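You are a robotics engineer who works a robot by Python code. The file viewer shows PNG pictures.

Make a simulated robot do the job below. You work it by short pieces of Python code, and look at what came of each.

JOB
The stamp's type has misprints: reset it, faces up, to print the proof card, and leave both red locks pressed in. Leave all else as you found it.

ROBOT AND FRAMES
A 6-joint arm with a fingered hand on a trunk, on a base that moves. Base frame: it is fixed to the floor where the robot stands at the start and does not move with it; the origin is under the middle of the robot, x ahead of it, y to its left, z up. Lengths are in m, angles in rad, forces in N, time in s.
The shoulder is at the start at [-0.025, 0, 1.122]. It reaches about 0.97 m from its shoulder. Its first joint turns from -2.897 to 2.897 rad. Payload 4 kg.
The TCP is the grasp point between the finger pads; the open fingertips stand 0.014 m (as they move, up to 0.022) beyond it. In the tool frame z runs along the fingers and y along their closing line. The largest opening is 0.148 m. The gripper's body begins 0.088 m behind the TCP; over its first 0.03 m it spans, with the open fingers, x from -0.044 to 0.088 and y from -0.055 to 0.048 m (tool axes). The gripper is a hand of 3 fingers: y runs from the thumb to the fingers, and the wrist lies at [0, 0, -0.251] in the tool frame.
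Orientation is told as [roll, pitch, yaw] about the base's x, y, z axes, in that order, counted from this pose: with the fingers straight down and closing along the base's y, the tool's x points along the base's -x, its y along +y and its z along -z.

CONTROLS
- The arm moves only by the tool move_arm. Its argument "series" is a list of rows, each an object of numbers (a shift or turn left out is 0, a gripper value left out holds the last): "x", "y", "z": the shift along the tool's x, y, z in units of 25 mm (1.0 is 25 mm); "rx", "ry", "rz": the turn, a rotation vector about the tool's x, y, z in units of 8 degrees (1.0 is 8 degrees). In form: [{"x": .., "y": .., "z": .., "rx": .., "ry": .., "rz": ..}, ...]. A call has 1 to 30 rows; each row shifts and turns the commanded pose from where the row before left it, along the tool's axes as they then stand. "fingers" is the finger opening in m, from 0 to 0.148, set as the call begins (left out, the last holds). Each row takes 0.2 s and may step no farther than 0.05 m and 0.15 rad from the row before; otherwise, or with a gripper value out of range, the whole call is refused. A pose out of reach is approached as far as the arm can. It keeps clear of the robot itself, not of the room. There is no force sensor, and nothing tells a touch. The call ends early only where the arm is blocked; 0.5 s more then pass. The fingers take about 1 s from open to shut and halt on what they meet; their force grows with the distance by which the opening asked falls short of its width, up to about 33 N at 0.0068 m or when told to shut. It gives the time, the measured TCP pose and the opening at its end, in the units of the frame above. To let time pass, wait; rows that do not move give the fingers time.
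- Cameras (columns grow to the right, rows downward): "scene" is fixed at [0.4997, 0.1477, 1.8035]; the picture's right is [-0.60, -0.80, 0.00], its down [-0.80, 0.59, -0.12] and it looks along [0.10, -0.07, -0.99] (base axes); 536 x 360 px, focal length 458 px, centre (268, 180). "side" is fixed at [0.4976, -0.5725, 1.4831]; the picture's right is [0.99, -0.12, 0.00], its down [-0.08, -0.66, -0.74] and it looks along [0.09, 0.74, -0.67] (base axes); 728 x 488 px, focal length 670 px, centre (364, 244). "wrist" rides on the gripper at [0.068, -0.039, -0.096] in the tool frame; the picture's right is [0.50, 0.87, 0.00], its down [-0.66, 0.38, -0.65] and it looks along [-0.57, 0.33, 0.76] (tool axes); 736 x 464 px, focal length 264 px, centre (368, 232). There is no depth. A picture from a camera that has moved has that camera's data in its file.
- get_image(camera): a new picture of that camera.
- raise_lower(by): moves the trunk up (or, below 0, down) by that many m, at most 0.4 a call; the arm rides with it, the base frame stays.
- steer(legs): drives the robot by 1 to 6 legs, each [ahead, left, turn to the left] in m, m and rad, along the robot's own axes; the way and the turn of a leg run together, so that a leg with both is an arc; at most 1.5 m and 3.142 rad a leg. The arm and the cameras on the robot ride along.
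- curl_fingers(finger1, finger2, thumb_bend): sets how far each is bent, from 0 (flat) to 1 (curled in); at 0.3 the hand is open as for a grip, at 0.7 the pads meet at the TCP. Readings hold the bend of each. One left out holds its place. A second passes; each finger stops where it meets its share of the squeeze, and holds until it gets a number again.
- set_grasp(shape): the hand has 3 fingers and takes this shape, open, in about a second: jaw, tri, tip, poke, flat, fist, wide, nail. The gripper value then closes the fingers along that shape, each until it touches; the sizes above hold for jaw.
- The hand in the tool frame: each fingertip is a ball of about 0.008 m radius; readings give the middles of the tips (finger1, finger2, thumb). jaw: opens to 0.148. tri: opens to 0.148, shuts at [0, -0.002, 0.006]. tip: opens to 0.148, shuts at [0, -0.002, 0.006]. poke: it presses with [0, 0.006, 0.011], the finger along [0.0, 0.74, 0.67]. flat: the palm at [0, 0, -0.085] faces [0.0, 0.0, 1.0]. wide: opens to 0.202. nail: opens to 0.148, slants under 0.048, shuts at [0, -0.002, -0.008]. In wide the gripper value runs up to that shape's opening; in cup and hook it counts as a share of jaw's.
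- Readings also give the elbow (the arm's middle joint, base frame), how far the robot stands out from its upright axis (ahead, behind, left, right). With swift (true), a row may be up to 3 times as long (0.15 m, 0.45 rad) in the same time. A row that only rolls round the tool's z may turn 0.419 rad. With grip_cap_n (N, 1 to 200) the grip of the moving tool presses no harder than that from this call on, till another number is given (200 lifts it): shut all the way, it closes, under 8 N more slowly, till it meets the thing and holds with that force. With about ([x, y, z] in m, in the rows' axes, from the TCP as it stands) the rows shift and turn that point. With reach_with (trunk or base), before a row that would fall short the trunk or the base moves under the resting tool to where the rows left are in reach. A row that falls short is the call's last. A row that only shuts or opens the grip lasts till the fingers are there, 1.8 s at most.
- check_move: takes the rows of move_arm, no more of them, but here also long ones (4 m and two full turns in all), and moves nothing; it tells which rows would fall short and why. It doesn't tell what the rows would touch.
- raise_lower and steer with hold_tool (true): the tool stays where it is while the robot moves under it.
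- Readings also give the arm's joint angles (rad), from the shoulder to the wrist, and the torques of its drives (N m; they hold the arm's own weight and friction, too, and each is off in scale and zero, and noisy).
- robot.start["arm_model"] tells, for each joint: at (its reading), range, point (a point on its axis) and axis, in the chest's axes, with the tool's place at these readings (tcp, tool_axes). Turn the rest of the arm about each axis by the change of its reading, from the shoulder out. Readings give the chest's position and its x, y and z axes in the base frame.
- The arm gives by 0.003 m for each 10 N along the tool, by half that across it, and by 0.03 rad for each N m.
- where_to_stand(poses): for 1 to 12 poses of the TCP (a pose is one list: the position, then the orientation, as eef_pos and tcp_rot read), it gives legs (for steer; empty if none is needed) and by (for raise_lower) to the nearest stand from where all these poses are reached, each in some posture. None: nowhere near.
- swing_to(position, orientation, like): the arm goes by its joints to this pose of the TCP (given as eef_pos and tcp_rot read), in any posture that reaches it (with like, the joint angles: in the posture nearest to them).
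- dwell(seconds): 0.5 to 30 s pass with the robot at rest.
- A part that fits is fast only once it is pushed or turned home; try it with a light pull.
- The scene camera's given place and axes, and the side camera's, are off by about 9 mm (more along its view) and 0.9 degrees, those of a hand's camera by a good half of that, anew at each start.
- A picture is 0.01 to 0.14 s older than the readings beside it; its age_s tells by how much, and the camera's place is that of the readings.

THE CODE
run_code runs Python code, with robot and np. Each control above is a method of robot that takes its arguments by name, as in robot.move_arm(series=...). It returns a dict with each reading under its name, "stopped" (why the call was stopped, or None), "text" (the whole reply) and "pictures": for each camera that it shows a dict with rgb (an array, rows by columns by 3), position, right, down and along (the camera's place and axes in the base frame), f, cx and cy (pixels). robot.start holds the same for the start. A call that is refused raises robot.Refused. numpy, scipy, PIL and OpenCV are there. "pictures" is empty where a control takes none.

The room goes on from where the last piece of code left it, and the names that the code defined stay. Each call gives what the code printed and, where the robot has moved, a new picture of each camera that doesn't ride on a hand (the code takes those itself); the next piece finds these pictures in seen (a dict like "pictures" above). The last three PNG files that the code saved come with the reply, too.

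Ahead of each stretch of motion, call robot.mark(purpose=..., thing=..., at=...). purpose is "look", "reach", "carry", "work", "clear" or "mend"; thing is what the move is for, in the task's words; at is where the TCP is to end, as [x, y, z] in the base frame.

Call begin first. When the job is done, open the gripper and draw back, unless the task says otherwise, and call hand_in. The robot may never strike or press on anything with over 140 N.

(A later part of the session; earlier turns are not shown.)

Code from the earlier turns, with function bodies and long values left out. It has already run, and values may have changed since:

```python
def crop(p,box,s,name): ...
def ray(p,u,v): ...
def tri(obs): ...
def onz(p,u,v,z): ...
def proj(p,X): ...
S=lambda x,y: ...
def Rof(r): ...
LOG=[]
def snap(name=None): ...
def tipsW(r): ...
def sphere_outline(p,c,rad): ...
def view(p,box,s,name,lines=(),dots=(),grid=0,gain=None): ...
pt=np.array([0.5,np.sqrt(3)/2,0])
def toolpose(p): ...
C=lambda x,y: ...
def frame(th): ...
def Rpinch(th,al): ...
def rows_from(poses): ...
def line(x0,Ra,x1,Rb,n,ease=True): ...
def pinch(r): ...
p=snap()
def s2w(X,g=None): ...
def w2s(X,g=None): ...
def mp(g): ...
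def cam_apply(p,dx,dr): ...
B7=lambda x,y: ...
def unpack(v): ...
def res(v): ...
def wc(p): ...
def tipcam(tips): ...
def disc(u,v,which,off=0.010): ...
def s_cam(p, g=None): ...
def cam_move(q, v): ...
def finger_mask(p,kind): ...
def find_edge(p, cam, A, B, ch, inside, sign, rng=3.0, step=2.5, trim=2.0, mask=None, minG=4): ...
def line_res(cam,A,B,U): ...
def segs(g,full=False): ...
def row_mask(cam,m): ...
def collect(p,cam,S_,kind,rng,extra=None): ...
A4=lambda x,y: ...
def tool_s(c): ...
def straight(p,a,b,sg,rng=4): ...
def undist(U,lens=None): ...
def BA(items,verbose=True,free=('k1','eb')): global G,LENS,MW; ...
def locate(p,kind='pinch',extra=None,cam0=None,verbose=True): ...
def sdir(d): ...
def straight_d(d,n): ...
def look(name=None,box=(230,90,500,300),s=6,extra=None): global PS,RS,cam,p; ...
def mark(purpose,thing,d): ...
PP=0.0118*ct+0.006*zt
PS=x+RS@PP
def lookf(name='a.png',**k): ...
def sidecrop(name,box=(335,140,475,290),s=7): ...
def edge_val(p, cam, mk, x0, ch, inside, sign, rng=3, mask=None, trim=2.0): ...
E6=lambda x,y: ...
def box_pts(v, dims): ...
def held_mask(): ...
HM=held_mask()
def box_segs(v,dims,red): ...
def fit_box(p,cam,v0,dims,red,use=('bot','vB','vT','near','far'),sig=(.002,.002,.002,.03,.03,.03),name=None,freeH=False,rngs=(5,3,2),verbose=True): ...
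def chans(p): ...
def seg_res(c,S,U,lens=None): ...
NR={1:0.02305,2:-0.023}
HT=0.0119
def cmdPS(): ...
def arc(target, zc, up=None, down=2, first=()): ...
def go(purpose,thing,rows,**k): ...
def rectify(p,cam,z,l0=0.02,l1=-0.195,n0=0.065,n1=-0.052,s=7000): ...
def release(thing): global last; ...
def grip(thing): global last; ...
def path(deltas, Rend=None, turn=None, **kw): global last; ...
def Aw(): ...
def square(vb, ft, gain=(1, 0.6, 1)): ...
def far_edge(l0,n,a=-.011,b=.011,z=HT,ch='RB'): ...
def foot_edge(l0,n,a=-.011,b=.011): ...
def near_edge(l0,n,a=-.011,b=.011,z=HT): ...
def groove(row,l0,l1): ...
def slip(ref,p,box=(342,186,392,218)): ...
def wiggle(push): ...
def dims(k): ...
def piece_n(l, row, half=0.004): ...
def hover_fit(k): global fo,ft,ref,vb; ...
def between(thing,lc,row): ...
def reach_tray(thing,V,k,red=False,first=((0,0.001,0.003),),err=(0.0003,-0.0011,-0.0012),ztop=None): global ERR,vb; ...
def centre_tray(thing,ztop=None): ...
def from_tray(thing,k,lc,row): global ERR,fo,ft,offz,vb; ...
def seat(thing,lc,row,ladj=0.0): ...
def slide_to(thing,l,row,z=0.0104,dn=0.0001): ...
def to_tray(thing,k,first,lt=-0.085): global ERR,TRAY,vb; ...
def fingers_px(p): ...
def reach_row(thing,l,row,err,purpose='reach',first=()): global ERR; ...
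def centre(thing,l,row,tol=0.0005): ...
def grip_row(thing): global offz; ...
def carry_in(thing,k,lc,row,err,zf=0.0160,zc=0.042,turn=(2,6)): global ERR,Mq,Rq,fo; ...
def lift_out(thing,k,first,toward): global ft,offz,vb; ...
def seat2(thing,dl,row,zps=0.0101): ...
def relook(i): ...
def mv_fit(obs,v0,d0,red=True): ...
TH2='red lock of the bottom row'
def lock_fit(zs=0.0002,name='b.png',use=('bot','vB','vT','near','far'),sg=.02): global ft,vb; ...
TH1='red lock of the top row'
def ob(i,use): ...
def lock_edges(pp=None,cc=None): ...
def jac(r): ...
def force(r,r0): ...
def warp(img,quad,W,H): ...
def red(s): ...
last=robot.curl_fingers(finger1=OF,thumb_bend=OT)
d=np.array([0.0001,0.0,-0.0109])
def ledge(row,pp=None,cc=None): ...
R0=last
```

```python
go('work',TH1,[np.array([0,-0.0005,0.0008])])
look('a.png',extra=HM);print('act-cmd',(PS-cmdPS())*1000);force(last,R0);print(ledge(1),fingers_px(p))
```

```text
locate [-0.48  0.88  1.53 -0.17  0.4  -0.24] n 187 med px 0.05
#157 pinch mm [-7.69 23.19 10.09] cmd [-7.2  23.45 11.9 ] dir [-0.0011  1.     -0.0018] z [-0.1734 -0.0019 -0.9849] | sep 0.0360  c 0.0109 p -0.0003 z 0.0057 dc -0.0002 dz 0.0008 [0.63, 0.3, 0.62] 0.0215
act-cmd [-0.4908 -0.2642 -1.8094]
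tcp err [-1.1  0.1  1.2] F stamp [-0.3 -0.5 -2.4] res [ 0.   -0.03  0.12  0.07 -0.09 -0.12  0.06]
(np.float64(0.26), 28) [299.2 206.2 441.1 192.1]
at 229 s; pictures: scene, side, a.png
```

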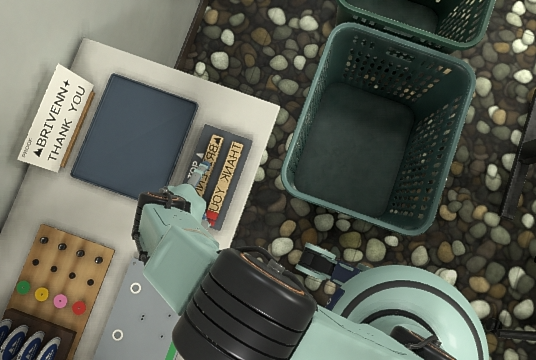

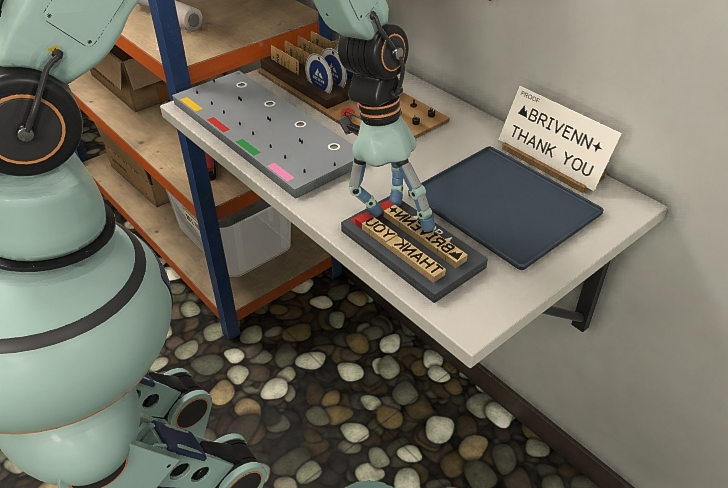

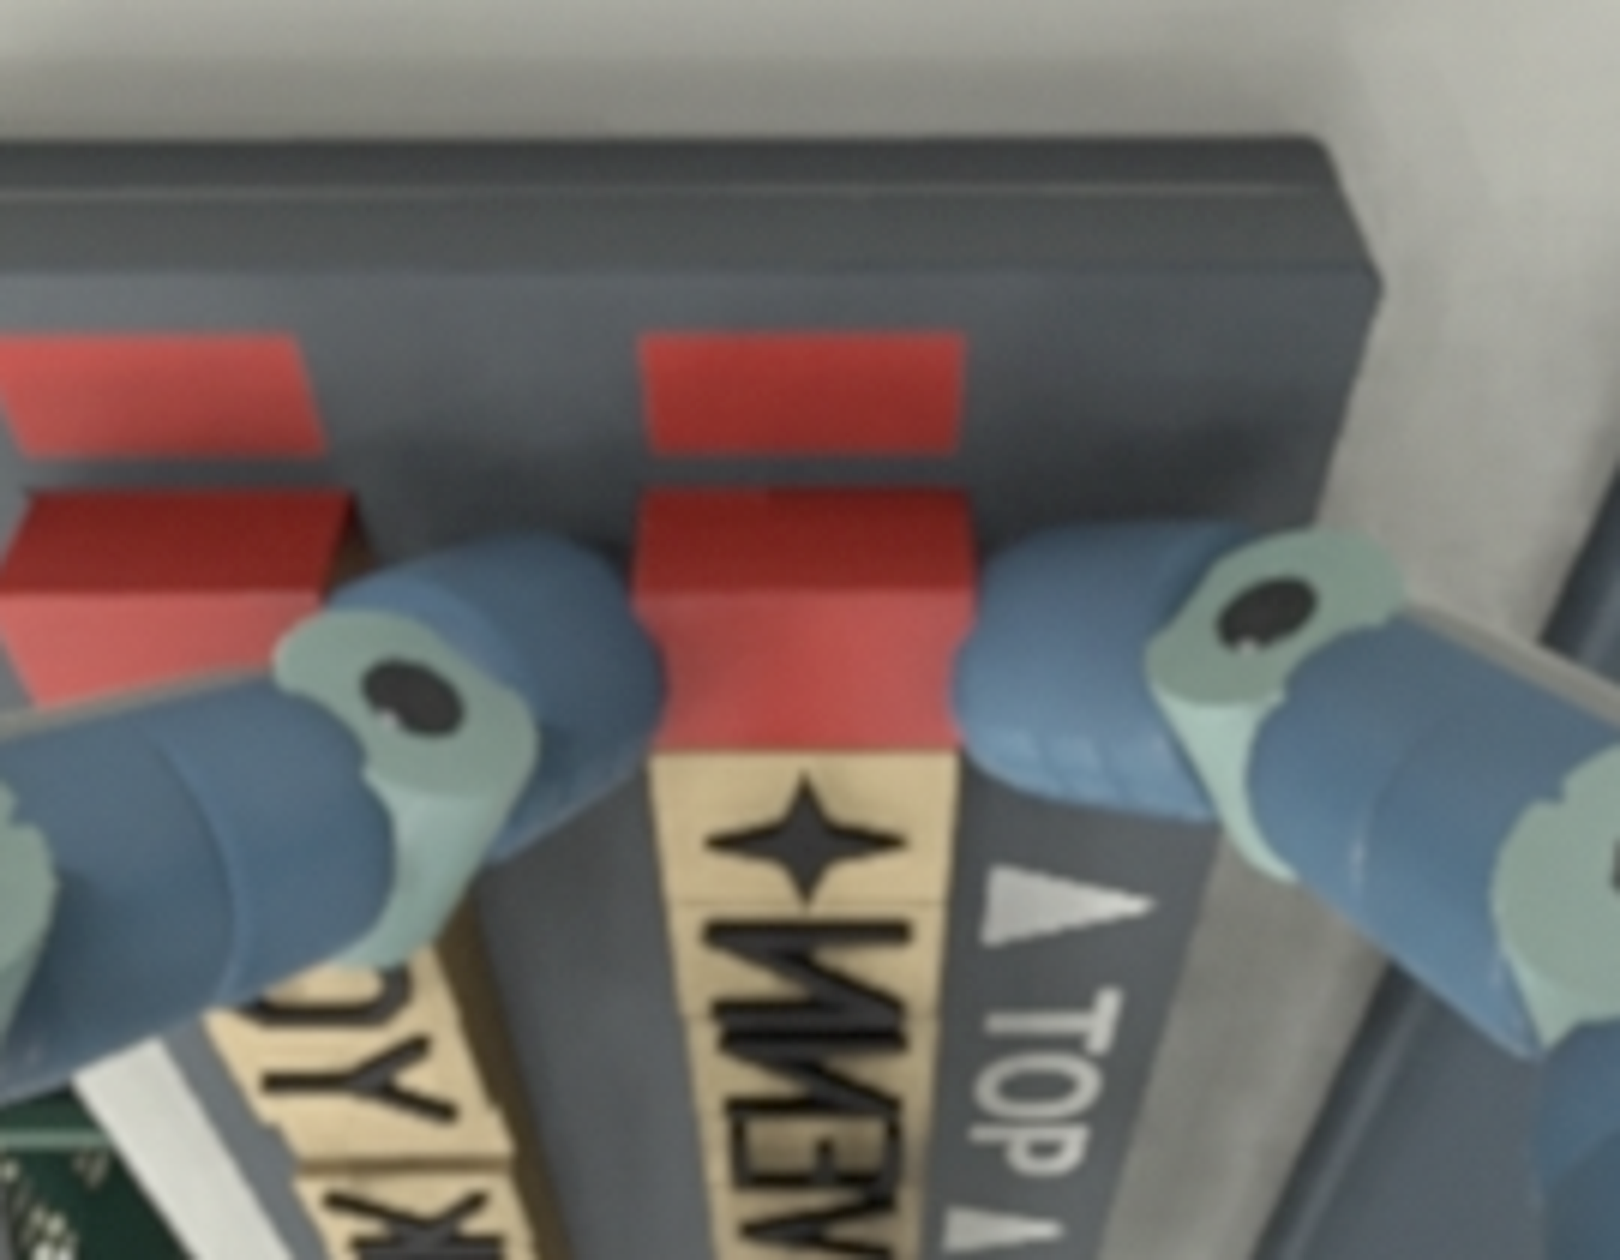

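```python
release(TH1);look('a.png',extra=HM);print('act-cmd',(PS-cmdPS())*1000);force(last,R0);print(ledge(1),fingers_px(p))
```

```text
locate [-0.48  0.16 -0.21  0.84 -0.57 -0.49] n 188 med px 0.07
#158 pinch mm [-7.16 23.3  11.29] cmd [-7.2  23.45 11.9 ] dir [-0.0017  1.     -0.002 ] z [-0.1727 -0.0023 -0.985 ] | sep 0.0460  c 0.0126 p 0.0006 z 0.0057 dc -0.0001 dz -0.0010 [0.6, 0.3, 0.6] 0.0307
act-cmd [ 0.0356 -0.1466 -0.6051]
tcp err [-0.3  1.8 -0.1] F stamp [-0.7  0.2  0.7] res [-0.02  0.01 -0.06 -0.03 -0.02  0.06  0.02]
(np.float64(0.17), 28) [289.5 201.7 457.4 186.5]
at 230 s; pictures: scene, side, a.png
```

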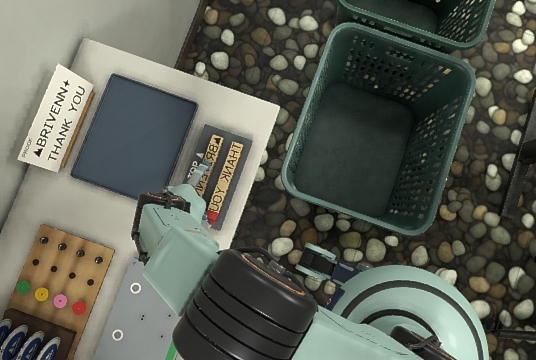

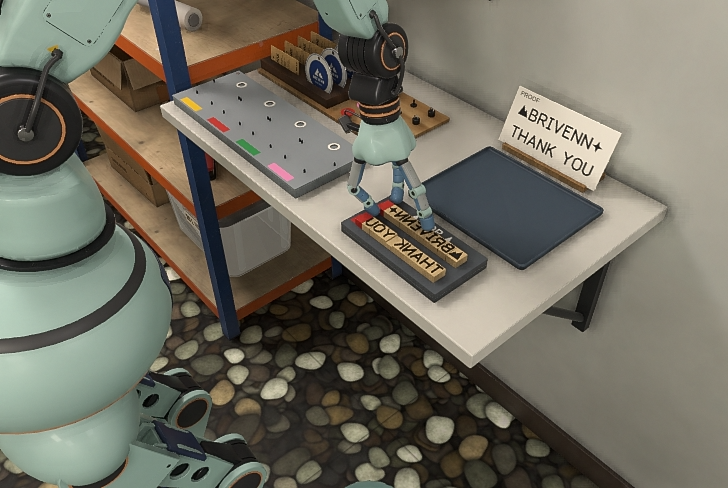

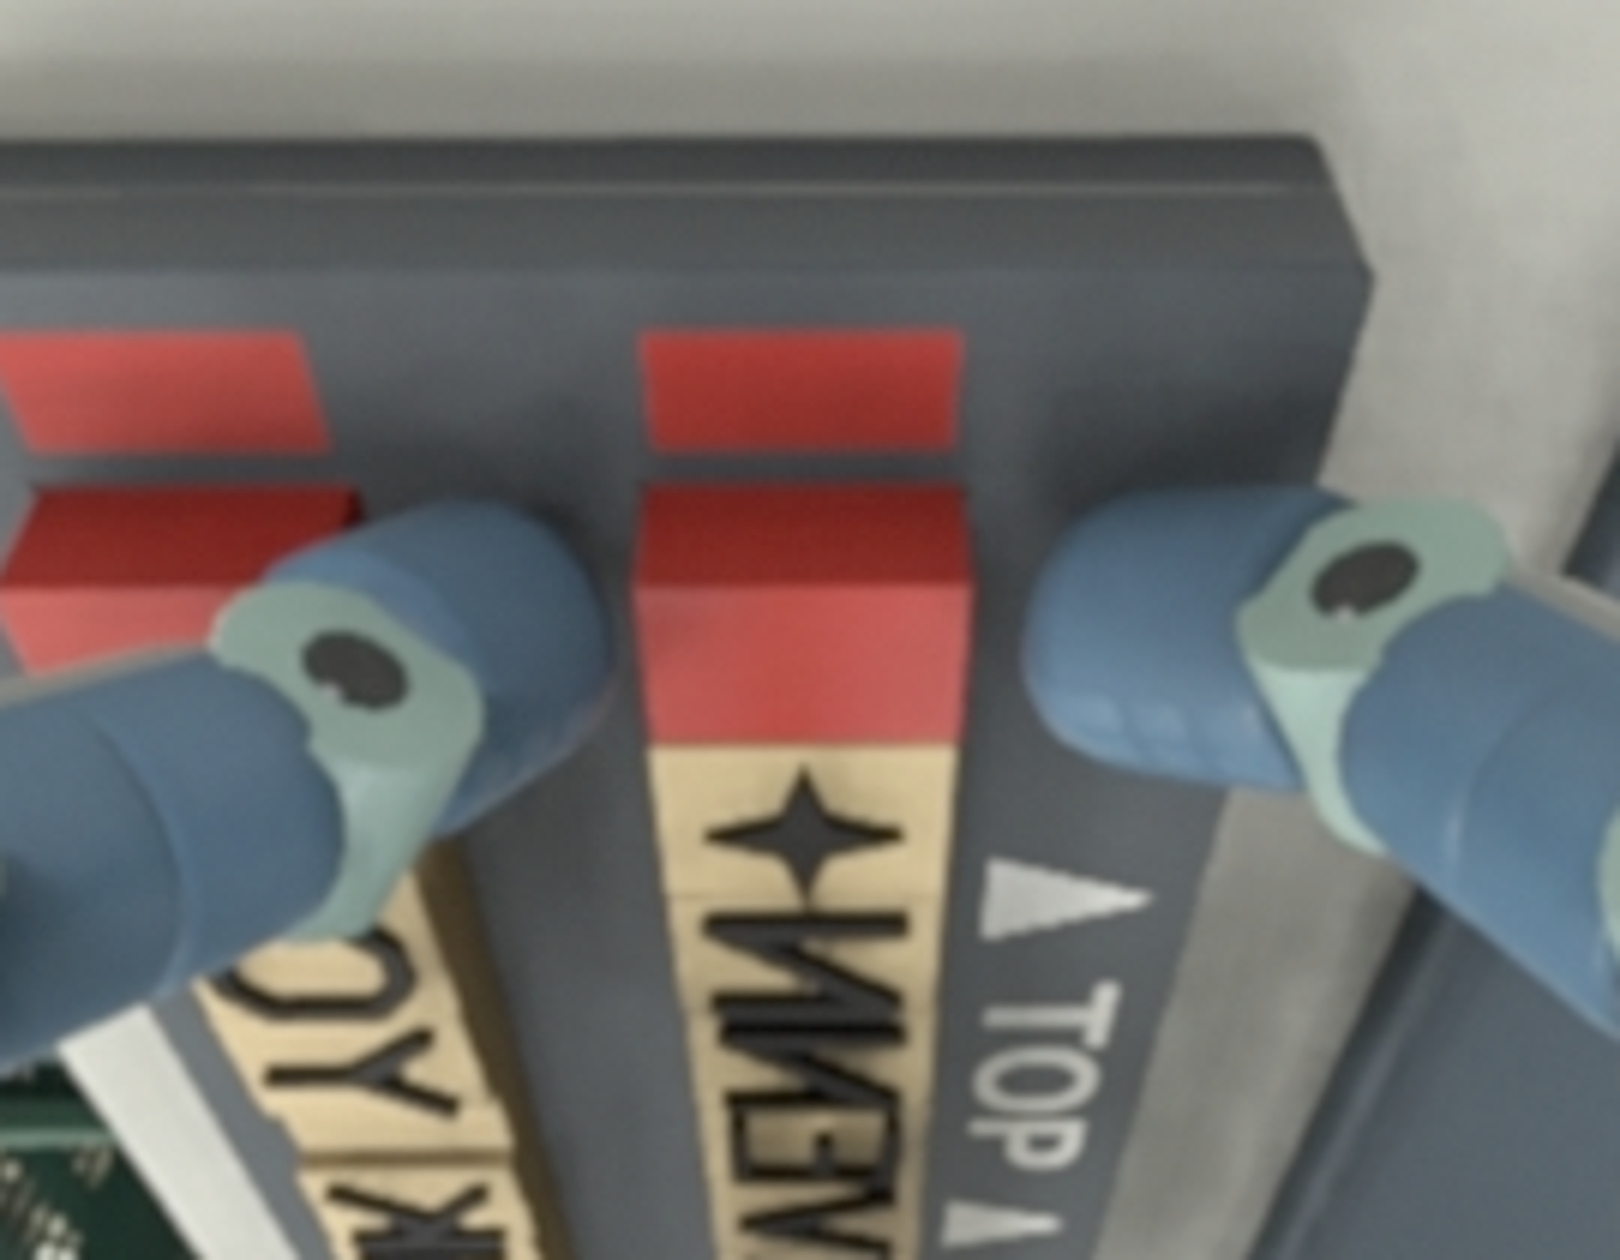

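```python
tg=np.array([-0.0072,NR[2]-0.0002,0.0106]);d=tg-np.array([0.0001,-0.0004,-0.0007])-cmdPS();print(d*1000)
rows=[np.array([0,0,0.004]),np.array([0,0,0.0105]),np.r_[d[:2]*0.1,0.0155],np.r_[d[:2]*0.5,0.0185],np.r_[d[:2]*0.9,0.0165],np.r_[d[:2],0.0120],np.r_[d[:2],0.0060],np.r_[d[:2],0.0012],d]
go('reach',TH2,rows)
look('a.png',extra=HM);print('act-cmd',(PS-cmdPS())*1000);R0=last
print(ledge(2),'at start',ledge(2,LOG[14]['pic'],LOG[14]['cam']),'unpressed',ledge(2,LOG[141]['pic'],LOG[141]['cam']),fingers_px(p))
```

```text
[ -0.1  -46.25  -0.6 ]
locate [-0.01  0.01  0.73  0.28 -0.97 -1.63] n 141 med px 0.04
#159 pinch mm [ -7.41 -23.32  10.27] cmd [ -7.3 -22.8  11.3] dir [-0.0012  1.      0.0005] z [-0.172   0.0003 -0.9851] | sep 0.0441  c 0.0126 p -0.0003 z 0.0059 dc -0.0002 dz -0.0006 [0.61, 0.3, 0.6] 0.0298
act-cmd [-0.1138 -0.5171 -1.0274]
(np.float64(0.17), 28) at start (np.float64(0.3), 28) unpressed (np.float64(-1.05), 28) [288.9 201.4 454.6 187.5]
at 232 s; pictures: scene, side, a.png
```

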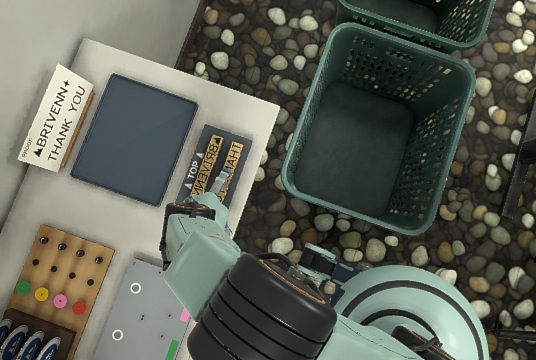

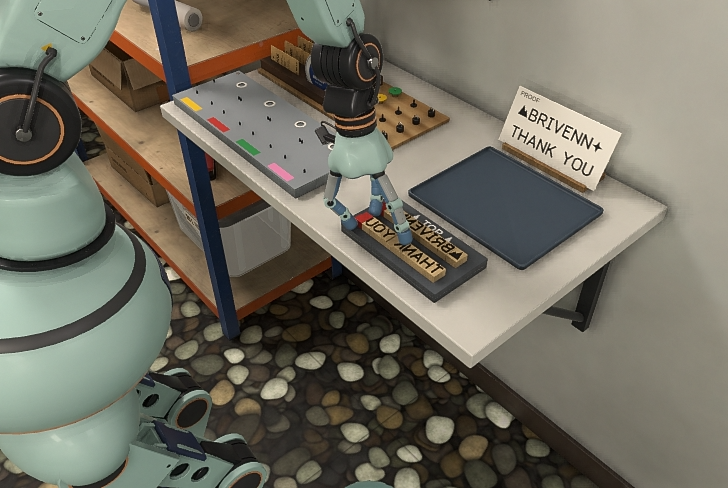

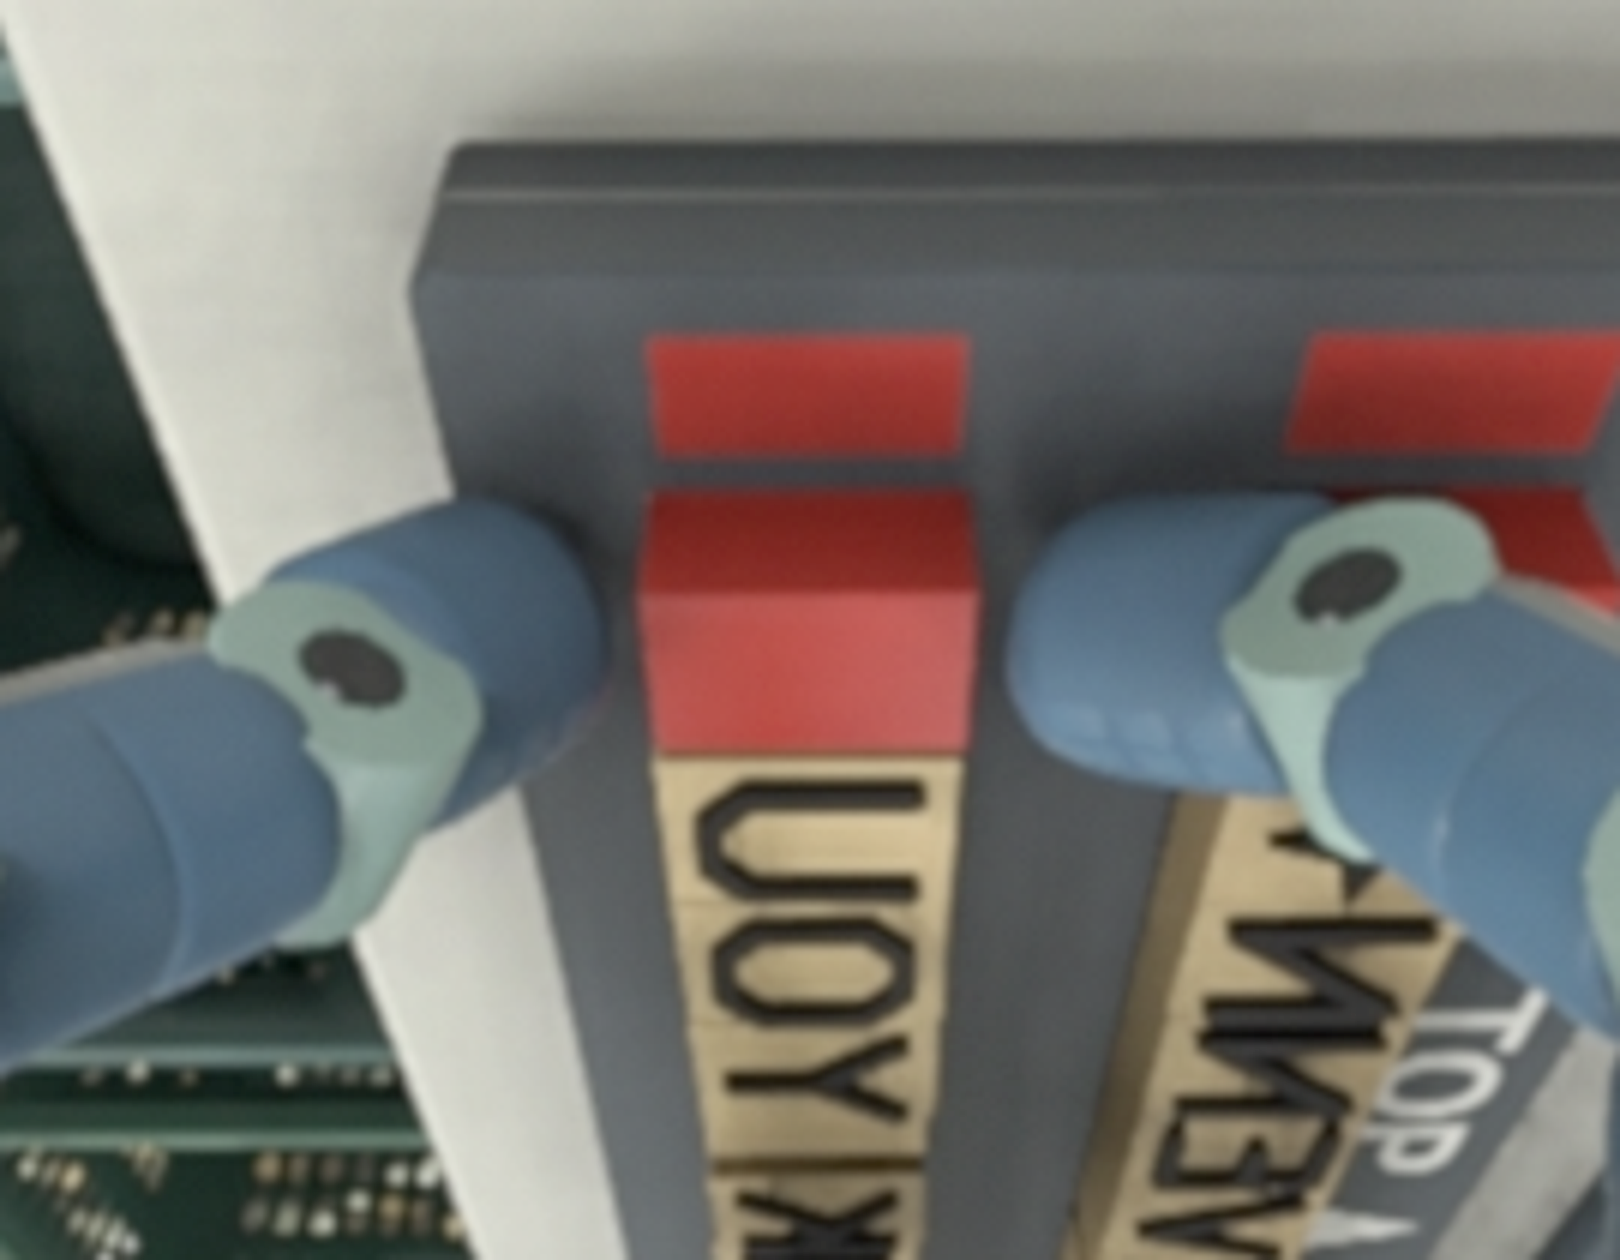

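```python
for i,L in enumerate(LOG):
    if 'cam' in L and L['r']['bend'][0]<0.616 and L['r']['bend'][2]<0.616:
        x,R_=tool_s(L['cam']);a=(x+R_@PP)*1000
        nx=LOG[i+1]['r']['bend'] if i+1<len(LOG) else None
        print(i,np.round(a,1),round((R_@pt)[2],3),L['r']['bend'],fingers_px(L['pic']),'next',nx)
```

```text
4 [-13.5  24.2  69.5] -0.005 [0.58, 0.3, 0.6] [  nan   nan 460.5 183.7] next [0.62, 0.3, 0.62]
6 [-8.2 23.1  9.8] -0.006 [0.6, 0.3, 0.6] [288.5 201.1 455.2 187.2] next [0.59, 0.3, 0.7]
13 [-11.6 123.3   1.9] -0.006 [0.6, 0.3, 0.59] [286.9 200.7 457.5 186.6] next [0.6, 0.3, 0.6]
14 [ -5.8 -21.7  10.5] -0.0 [0.6, 0.3, 0.6] [287.2 200.9 456.2 186.6] next [0.64, 0.3, 0.63]
18 [-40.9 121.9   7.5] 0.0 [0.61, 0.3, 0.61] [293.5 202.8 449.2 188.6] next [0.61, 0.3, 0.61]
19 [-25.6  23.2  10.7] -0.001 [0.61, 0.3, 0.61] [293.7 202.9 450.5 189.3] next [0.63, 0.3, 0.61]
23 [-79.  122.9   7.3] -0.001 [0.6, 0.3, 0.6] [286.8 200.6 456.4 186.1] next [0.6, 0.3, 0.6]
24 [-126.3  -24.8   11.1] 0.0 [0.6, 0.3, 0.6] [287.6 200.9 455.9 186.5] next [0.62, 0.3, 0.63]
29 [-25.5  23.5  10.1] -0.039 [0.61, 0.3, 0.61] [290.9 201.8 450.7 187.5] next [0.61, 0.3, 0.6]
30 [-78.5 122.2   6.5] -0.001 [0.61, 0.3, 0.6] [288.5 200.9 450.8 187.4] next [0.63, 0.3, 0.62]
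36 [-126.2  -22.6   10.6] -0.0 [0.61, 0.3, 0.6] [287.  200.3 450.  188.6] next [0.61, 0.3, 0.6]
37 [-146.8  -23.7   10.2] 0.0 [0.61, 0.3, 0.6] [289.1 201.1 450.6 188.4] next [0.63, 0.3, 0.63]
40 [-83.3 122.9   5.5] -0.001 [0.61, 0.3, 0.59] [285.6 200.3 452.8 188.4] next [0.61, 0.3, 0.59]
41 [-58.6 -24.5   9.7] 0.0 [0.61, 0.3, 0.59] [286.5 200.7 451.5 188.7] next [0.62, 0.3, 0.61]
44 [-56.3 -22.2  10.9] 0.0 [0.61, 0.3, 0.6] [287.8 201.1 449.5 189.1] next [0.63, 0.3, 0.64]
51 [-85.2 123.6   7.2] 0.0 [0.61, 0.3, 0.6] [287.4 200.5 451.  188.4] next [0.63, 0.3, 0.63]
60 [-37.7 -24.9   9.9] 0.002 [0.6, 0.3, 0.61] [290.3 201.2 455.1 186.9] next [0.63, 0.3, 0.62]
65 [-83.1 122.7   6.9] 0.002 [0.6, 0.3, 0.6] [288.2 200.6 457.  185.8] next [0.6, 0.3, 0.6]
66 [-96.6  22.9  11.1] 0.002 [0.6, 0.3, 0.6] [288.9 200.9 455.8 186.4] next [0.63, 0.3, 0.63]
72 [-37.8 -25.1  11.2] 0.017 [0.61, 0.3, 0.6] [287.5 201.  452.1 188.3] next [0.6, 0.3, 0.6]
73 [-82.6 123.5   6.5] 0.001 [0.6, 0.3, 0.6] [287.8 201.1 454.8 187.5] next [0.64, 0.3, 0.63]
78 [-92.8  23.4  10.5] -0.019 [0.6, 0.3, 0.6] [290.8 201.8 456.5 186.6] next [0.6, 0.3, 0.6]
79 [-144.4   21.4    9.7] 0.001 [0.6, 0.3, 0.6] [288.5 201.1 456.  186.7] next [0.6, 0.3, 0.6]
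80 [-143.8   22.7   11. ] 0.002 [0.6, 0.3, 0.6] [288.4 201.  455.9 186.6] next [0.63, 0.3, 0.63]
83 [-139.4   22.6   10. ] 0.002 [0.6, 0.3, 0.6] [288.  200.7 455.9 186.3] next [0.63, 0.3, 0.62]
87 [-83.5 122.2   6.2] 0.0 [0.6, 0.3, 0.59] [287.2 201.2 458.  186. ] next [0.6, 0.3, 0.59]
88 [-89.8 -24.   10. ] -0.0 [0.6, 0.3, 0.59] [287.6 201.3 454.7 186.9] next [0.6, 0.3, 0.59]
89 [-89.4 -23.5  10.3] -0.0 [0.6, 0.3, 0.59] [287.6 201.3 452.3 187.5] next [0.62, 0.3, 0.63]
92 [-89.9 -22.8  10. ] -0.002 [0.61, 0.3, 0.6] [287.9 201.7 449.7 189.9] next [0.61, 0.3, 0.6]
93 [-87.9 -23.4  10. ] -0.0 [0.61, 0.3, 0.6] [288.  201.6 450.8 189. ] next [0.61, 0.3, 0.6]
94 [-88.  -23.5  10. ] 0.0 [0.61, 0.3, 0.6] [288.  201.6 450.8 188.9] next [0.63, 0.3, 0.62]
101 [-120.9   23.     9.6] 0.004 [0.6, 0.3, 0.61] [289.4 200.9 454.4 187.7] next [0.65, 0.3, 0.59]
103 [-120.8   22.6    9.1] 0.004 [0.6, 0.3, 0.58] [283.1 201.7 459.4 185.4] next [0.6, 0.3, 0.61]
104 [-124.3   22.7    9.8] 0.003 [0.6, 0.3, 0.61] [291.5 202.3 456.4 186.5] next [0.6, 0.3, 0.61]
105 [-124.    23.5   10.9] 0.003 [0.6, 0.3, 0.61] [291.5 202.3 456.4 186.5] next [0.6, 0.3, 0.61]
106 [-124.3   22.7   10.4] 0.003 [0.6, 0.3, 0.61] [291.5 202.2 456.5 186.5] next [0.63, 0.3, 0.63]
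110 [-114.3  120.9    7.4] 0.001 [0.59, 0.3, 0.6] [285.8 199.9 458.9 186.1] next [0.6, 0.3, 0.6]
111 [-84.5 122.5   5.8] -0.004 [0.6, 0.3, 0.6] [287.4 200.5 456.8 185.8] next [0.64, 0.3, 0.63]
118 [-18.2 -25.   11. ] -0.005 [0.6, 0.3, 0.61] [288.7 200.7 455.5 186.5] next [0.6, 0.3, 0.61]
119 [-18.7 -23.9  10.3] -0.003 [0.6, 0.3, 0.61] [288.7 200.7 454.2 186.7] next [0.61, 0.3, 0.61]
120 [-18.7 -23.8  10.1] -0.004 [0.61, 0.3, 0.61] [293.3 202.6 449.4 188.7] next [0.63, 0.3, 0.62]
126 [-125.    23.    10.4] -0.005 [0.6, 0.3, 0.6] [289.6 201.7 455.9 186.4] next [0.6, 0.3, 0.6]
127 [-114.7  122.     6.3] -0.001 [0.6, 0.3, 0.6] [288.1 201.1 455.9 186.1] next [0.63, 0.3, 0.64]
134 [-40.9 122.6   7.3] 0.003 [0.6, 0.3, 0.6] [288.  200.7 457.4 186.7] next [0.6, 0.3, 0.6]
135 [-41.7 120.9   6.1] 0.003 [0.6, 0.3, 0.6] [288.  200.7 457.6 186.6] next [0.63, 0.3, 0.62]
141 [ -7.6 -23.4   9.6] 0.009 [0.6, 0.3, 0.6] [288.  201.1 456.  186.7] next [0.6, 0.3, 0.6]
142 [-10.5 122.7   5.1] -0.002 [0.6, 0.3, 0.6] [288.9 201.6 456.3 186.7] next [0.6, 0.3, 0.6]
143 [ -9.1 122.9   7.3] -0.0 [0.6, 0.3, 0.6] [288.9 201.5 456.3 186.7] next [0.6, 0.3, 0.6]
144 [ -9.9 122.7   6.7] -0.001 [0.6, 0.3, 0.6] [288.9 201.6 456.2 186.6] next [0.63, 0.3, 0.64]
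149 [-6.7 22.8 10.1] -0.021 [0.6, 0.3, 0.6] [287.  199.2 457.5 186.8] next [0.6, 0.3, 0.6]
150 [-9.  -0.7 23.2] -0.006 [0.6, 0.3, 0.6] [287.3 199.6 455.8 186.9] next [0.6, 0.3, 0.6]
151 [-8.5 -1.3 20.7] -0.009 [0.6, 0.3, 0.6] [288.2 200.7 455.4 187.8] next [0.62, 0.3, 0.61]
153 [-10.   -0.3  53.4] -0.0 [0.54, 0.3, 0.61] [288.8 200.1   nan   nan] next [0.6, 0.3, 0.6]
154 [-7.1 23.3 21.5] -0.002 [0.6, 0.3, 0.6] [287.2 200.7 456.6 186.6] next [0.6, 0.3, 0.6]
155 [-8.  23.1 10.1] -0.003 [0.6, 0.3, 0.6] [287.2 200.7 456.6 186.6] next [0.63, 0.3, 0.63]
158 [-7.2 23.3 11.3] -0.002 [0.6, 0.3, 0.6] [289.5 201.7 457.4 186.5] next [0.61, 0.3, 0.6]
159 [ -7.4 -23.3  10.3] 0.0 [0.61, 0.3, 0.6] [288.9 201.4 454.6 187.5] next None
at 232 s; pictures: none, as the robot has not moved
```

```python
go('reach',TH2,[np.array([0,-0.0011,0.0])])
look('a.png',extra=HM);print('act-cmd',(PS-cmdPS())*1000);force(last,R0);R0=last
print(ledge(2),fingers_px(p))
```

```text
locate [-1.4  -0.98 -0.68 -0.18 -1.02 -0.29] n 147 med px 0.05
#160 pinch mm [ -7.7  -24.89  10.47] cmd [ -7.3 -23.9  11.3] dir [-0.0009  1.      0.0001] z [-0.172  -0.0001 -0.9851] | sep 0.0456  c 0.0133 p 0.0004 z 0.0055 dc 0.0013 dz -0.0014 [0.59, 0.3, 0.6] 0.0319
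act-cmd [-0.4002 -0.9928 -0.8339]
tcp err [-0.5  0.9  0.3] F stamp [ 0.4 -1.3 -0.6] res [-0.06  0.06 -0.11 -0.16  0.06  0.3  -0.04]
(np.float64(0.2), 28) [288.9 201.4 459.8 185.8]
at 233 s; pictures: scene, side, a.png
```

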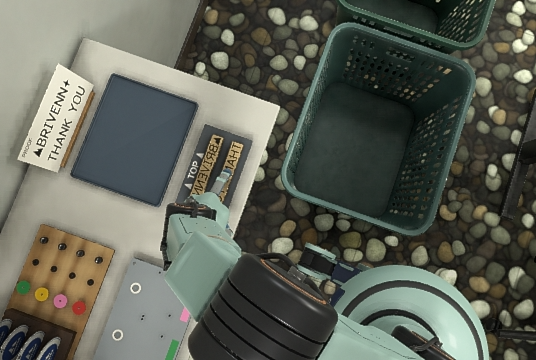

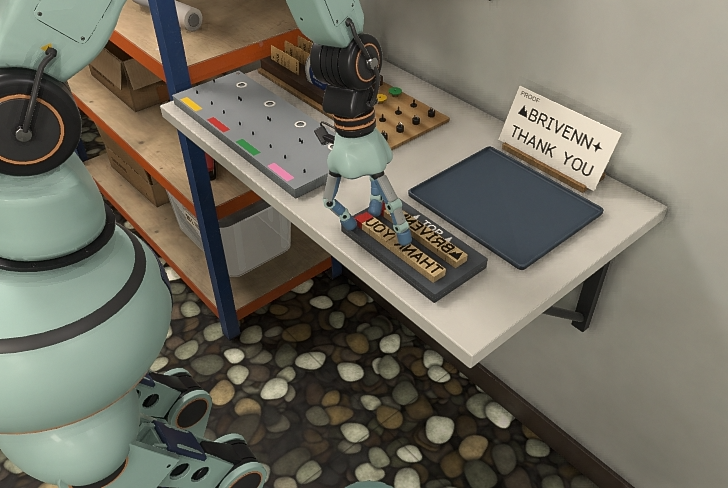

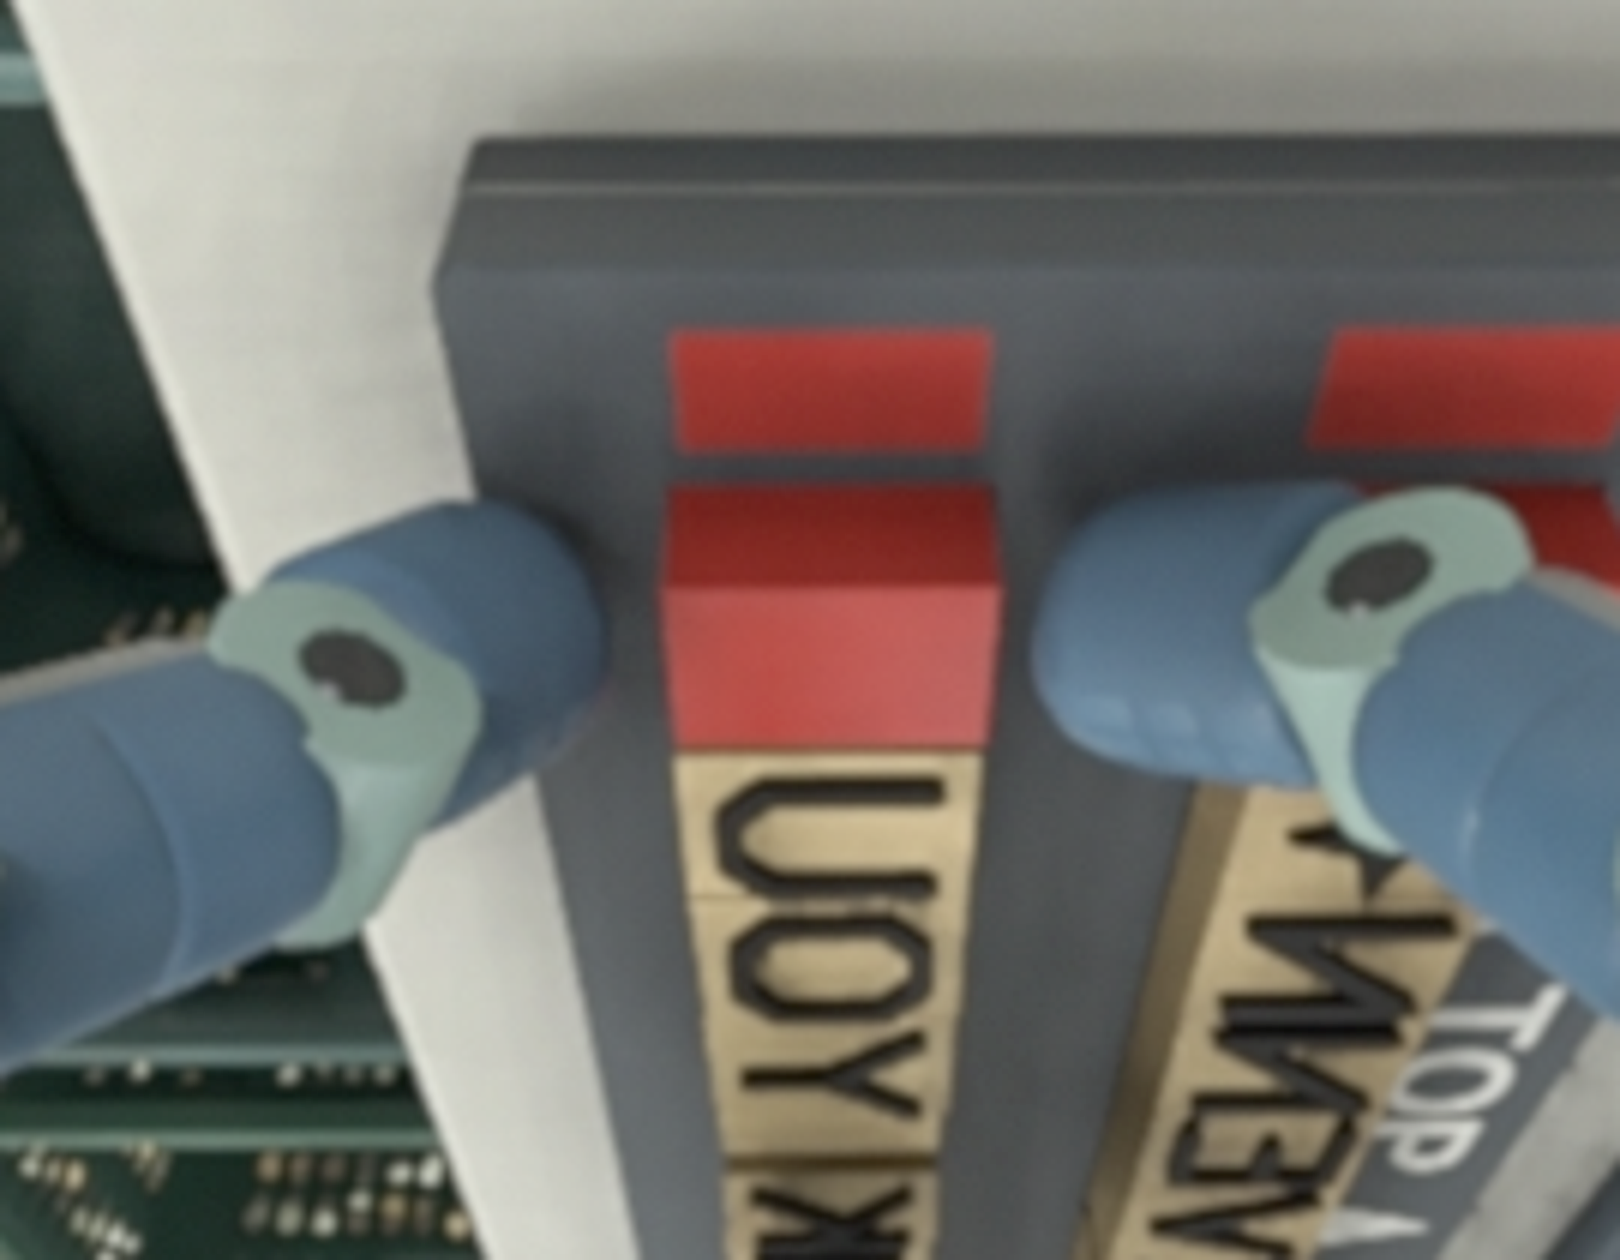

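```python
mark('reach',TH2,np.zeros(3));last=robot.curl_fingers(finger1=0.607)
look('a.png',extra=HM);force(last,R0);R0=last;print(ledge(2),fingers_px(p))
```

```text
locate [-1.41 -1.08 -0.67 -0.49 -1.   -0.63] n 146 med px 0.05
#161 pinch mm [ -7.56 -24.54  10.5 ] cmd [ -7.3 -23.9  11.3] dir [-0.0006  1.     -0.0004] z [-0.1722 -0.0005 -0.9851] | sep 0.0453  c 0.0135 p 0.0003 z 0.0061 dc 0.0017 dz -0.0002 [0.6, 0.3, 0.6] 0.0309
tcp err [-0.7  0.7  0.2] F stamp [ 0.1  1.6 -1.8] res [ 0.08 -0.05  0.05  0.12  0.1  -0.25 -0.02]
(np.float64(0.29), 28) [288.9 201.3 458.  185.5]
at 234 s; pictures: scene, side, a.png
```

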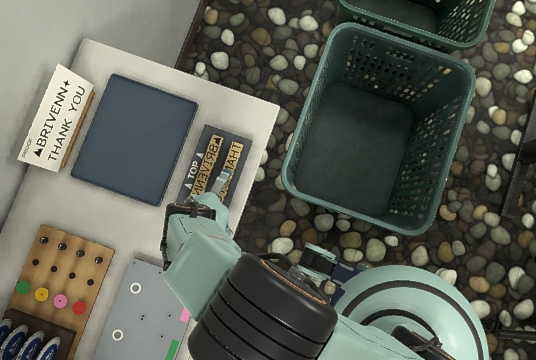

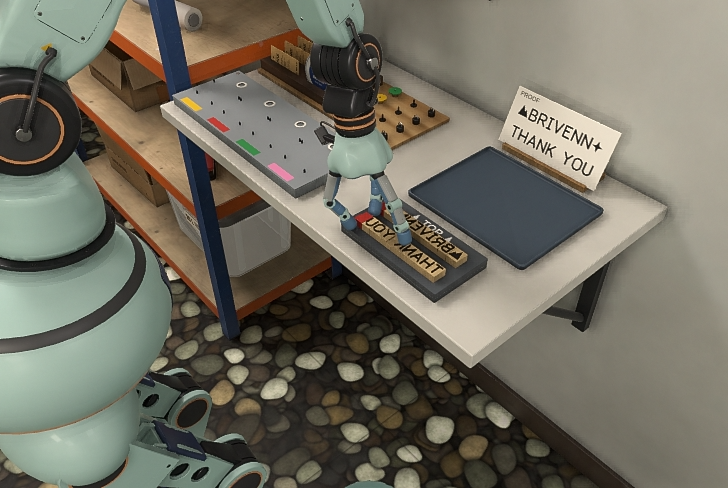

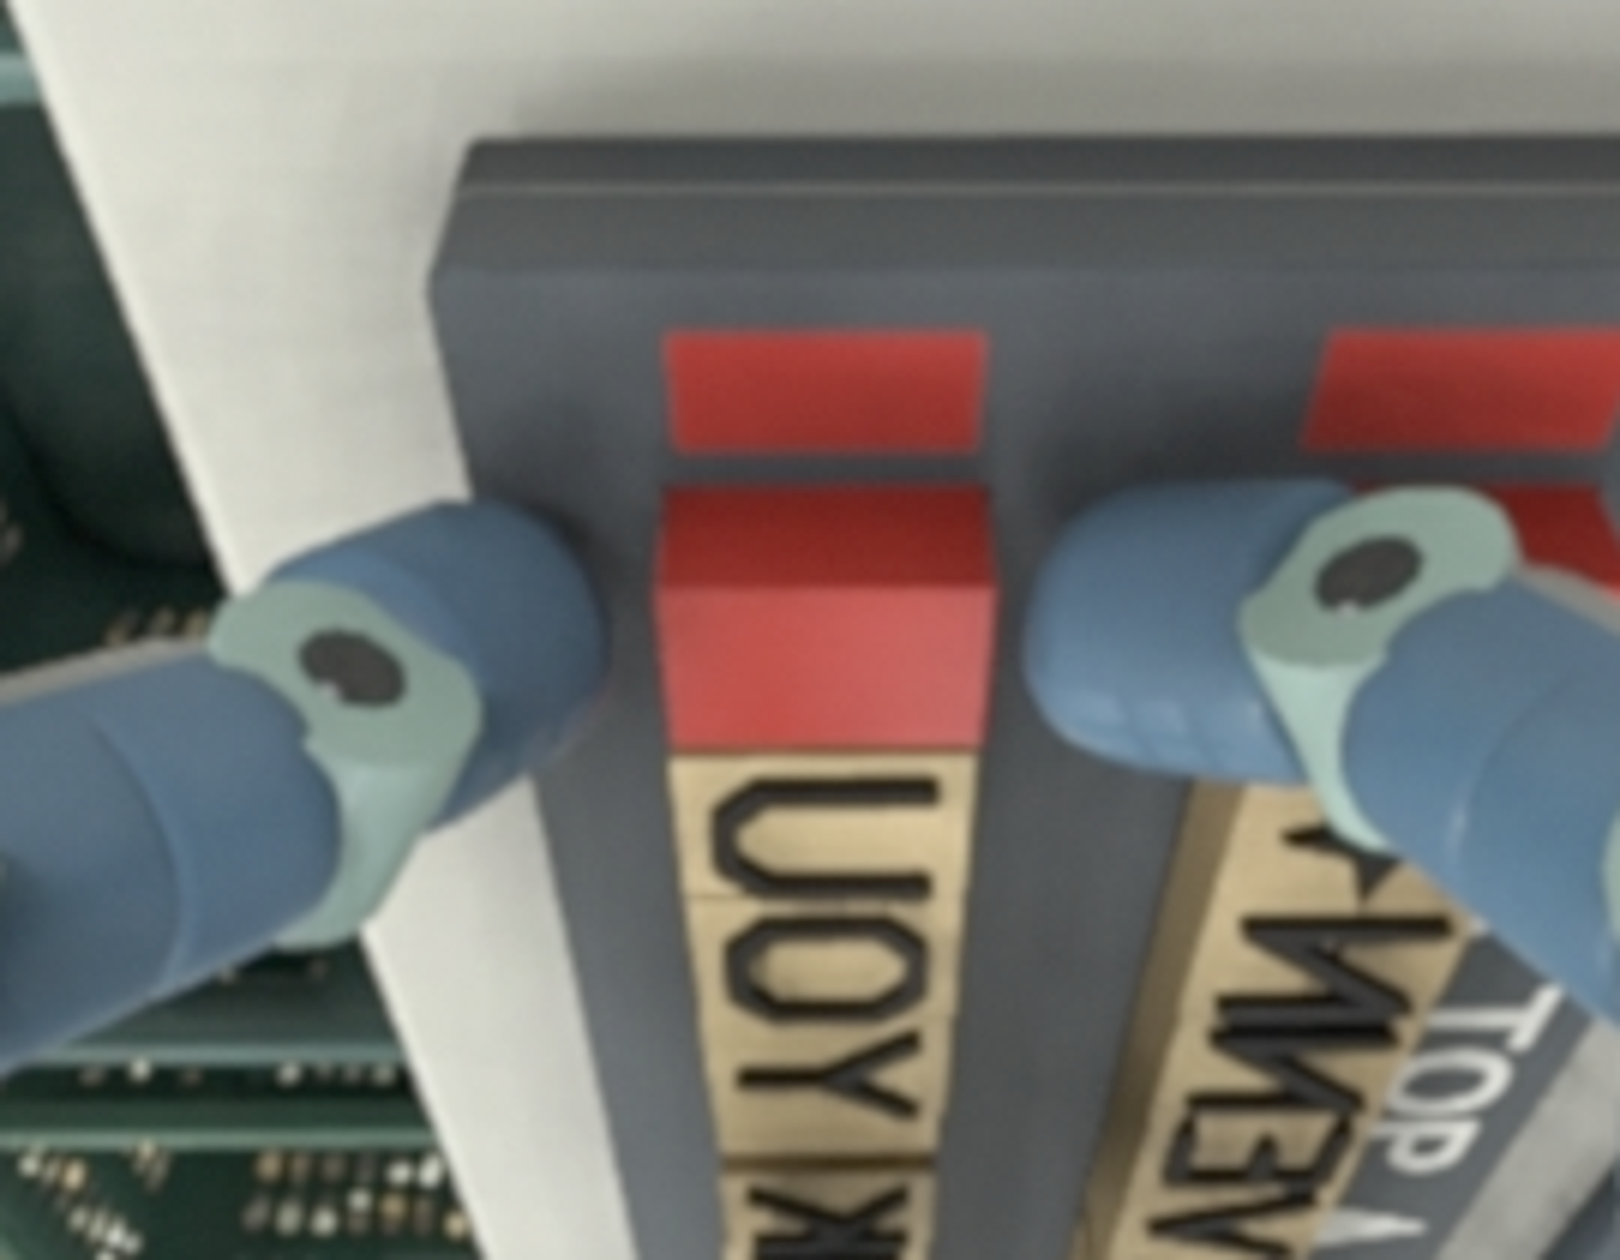

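```python
mark('reach',TH2,np.zeros(3));last=robot.curl_fingers(finger1=0.629,thumb_bend=0.639)
look('a.png',extra=HM);print('act-cmd',(PS-cmdPS())*1000);force(last,R0);print(ledge(2),fingers_px(p))
```

```text
locate [-1.35 -1.   -0.63 -0.92 -1.08 -0.79] n 145 med px 0.06
#162 pinch mm [ -7.54 -24.31  10.45] cmd [ -7.3 -23.9  11.3] dir [-0.0007  1.     -0.0011] z [-0.1724 -0.0012 -0.985 ] | sep 0.0383  c 0.0111 p 0.0006 z 0.0061 dc 0.0010 dz 0.0004 [0.62, 0.3, 0.63] 0.023
act-cmd [-0.2418 -0.4081 -0.8516]
tcp err [-0.2  0.6  0.5] F stamp [ 0.2  1.2 -0.7] res [ 0.04 -0.03 -0.01  0.08  0.03 -0.16 -0.02]
(np.float64(0.26), 28) [301.4 205.5 447.  189.8]
at 235 s; pictures: scene, side, a.png
```

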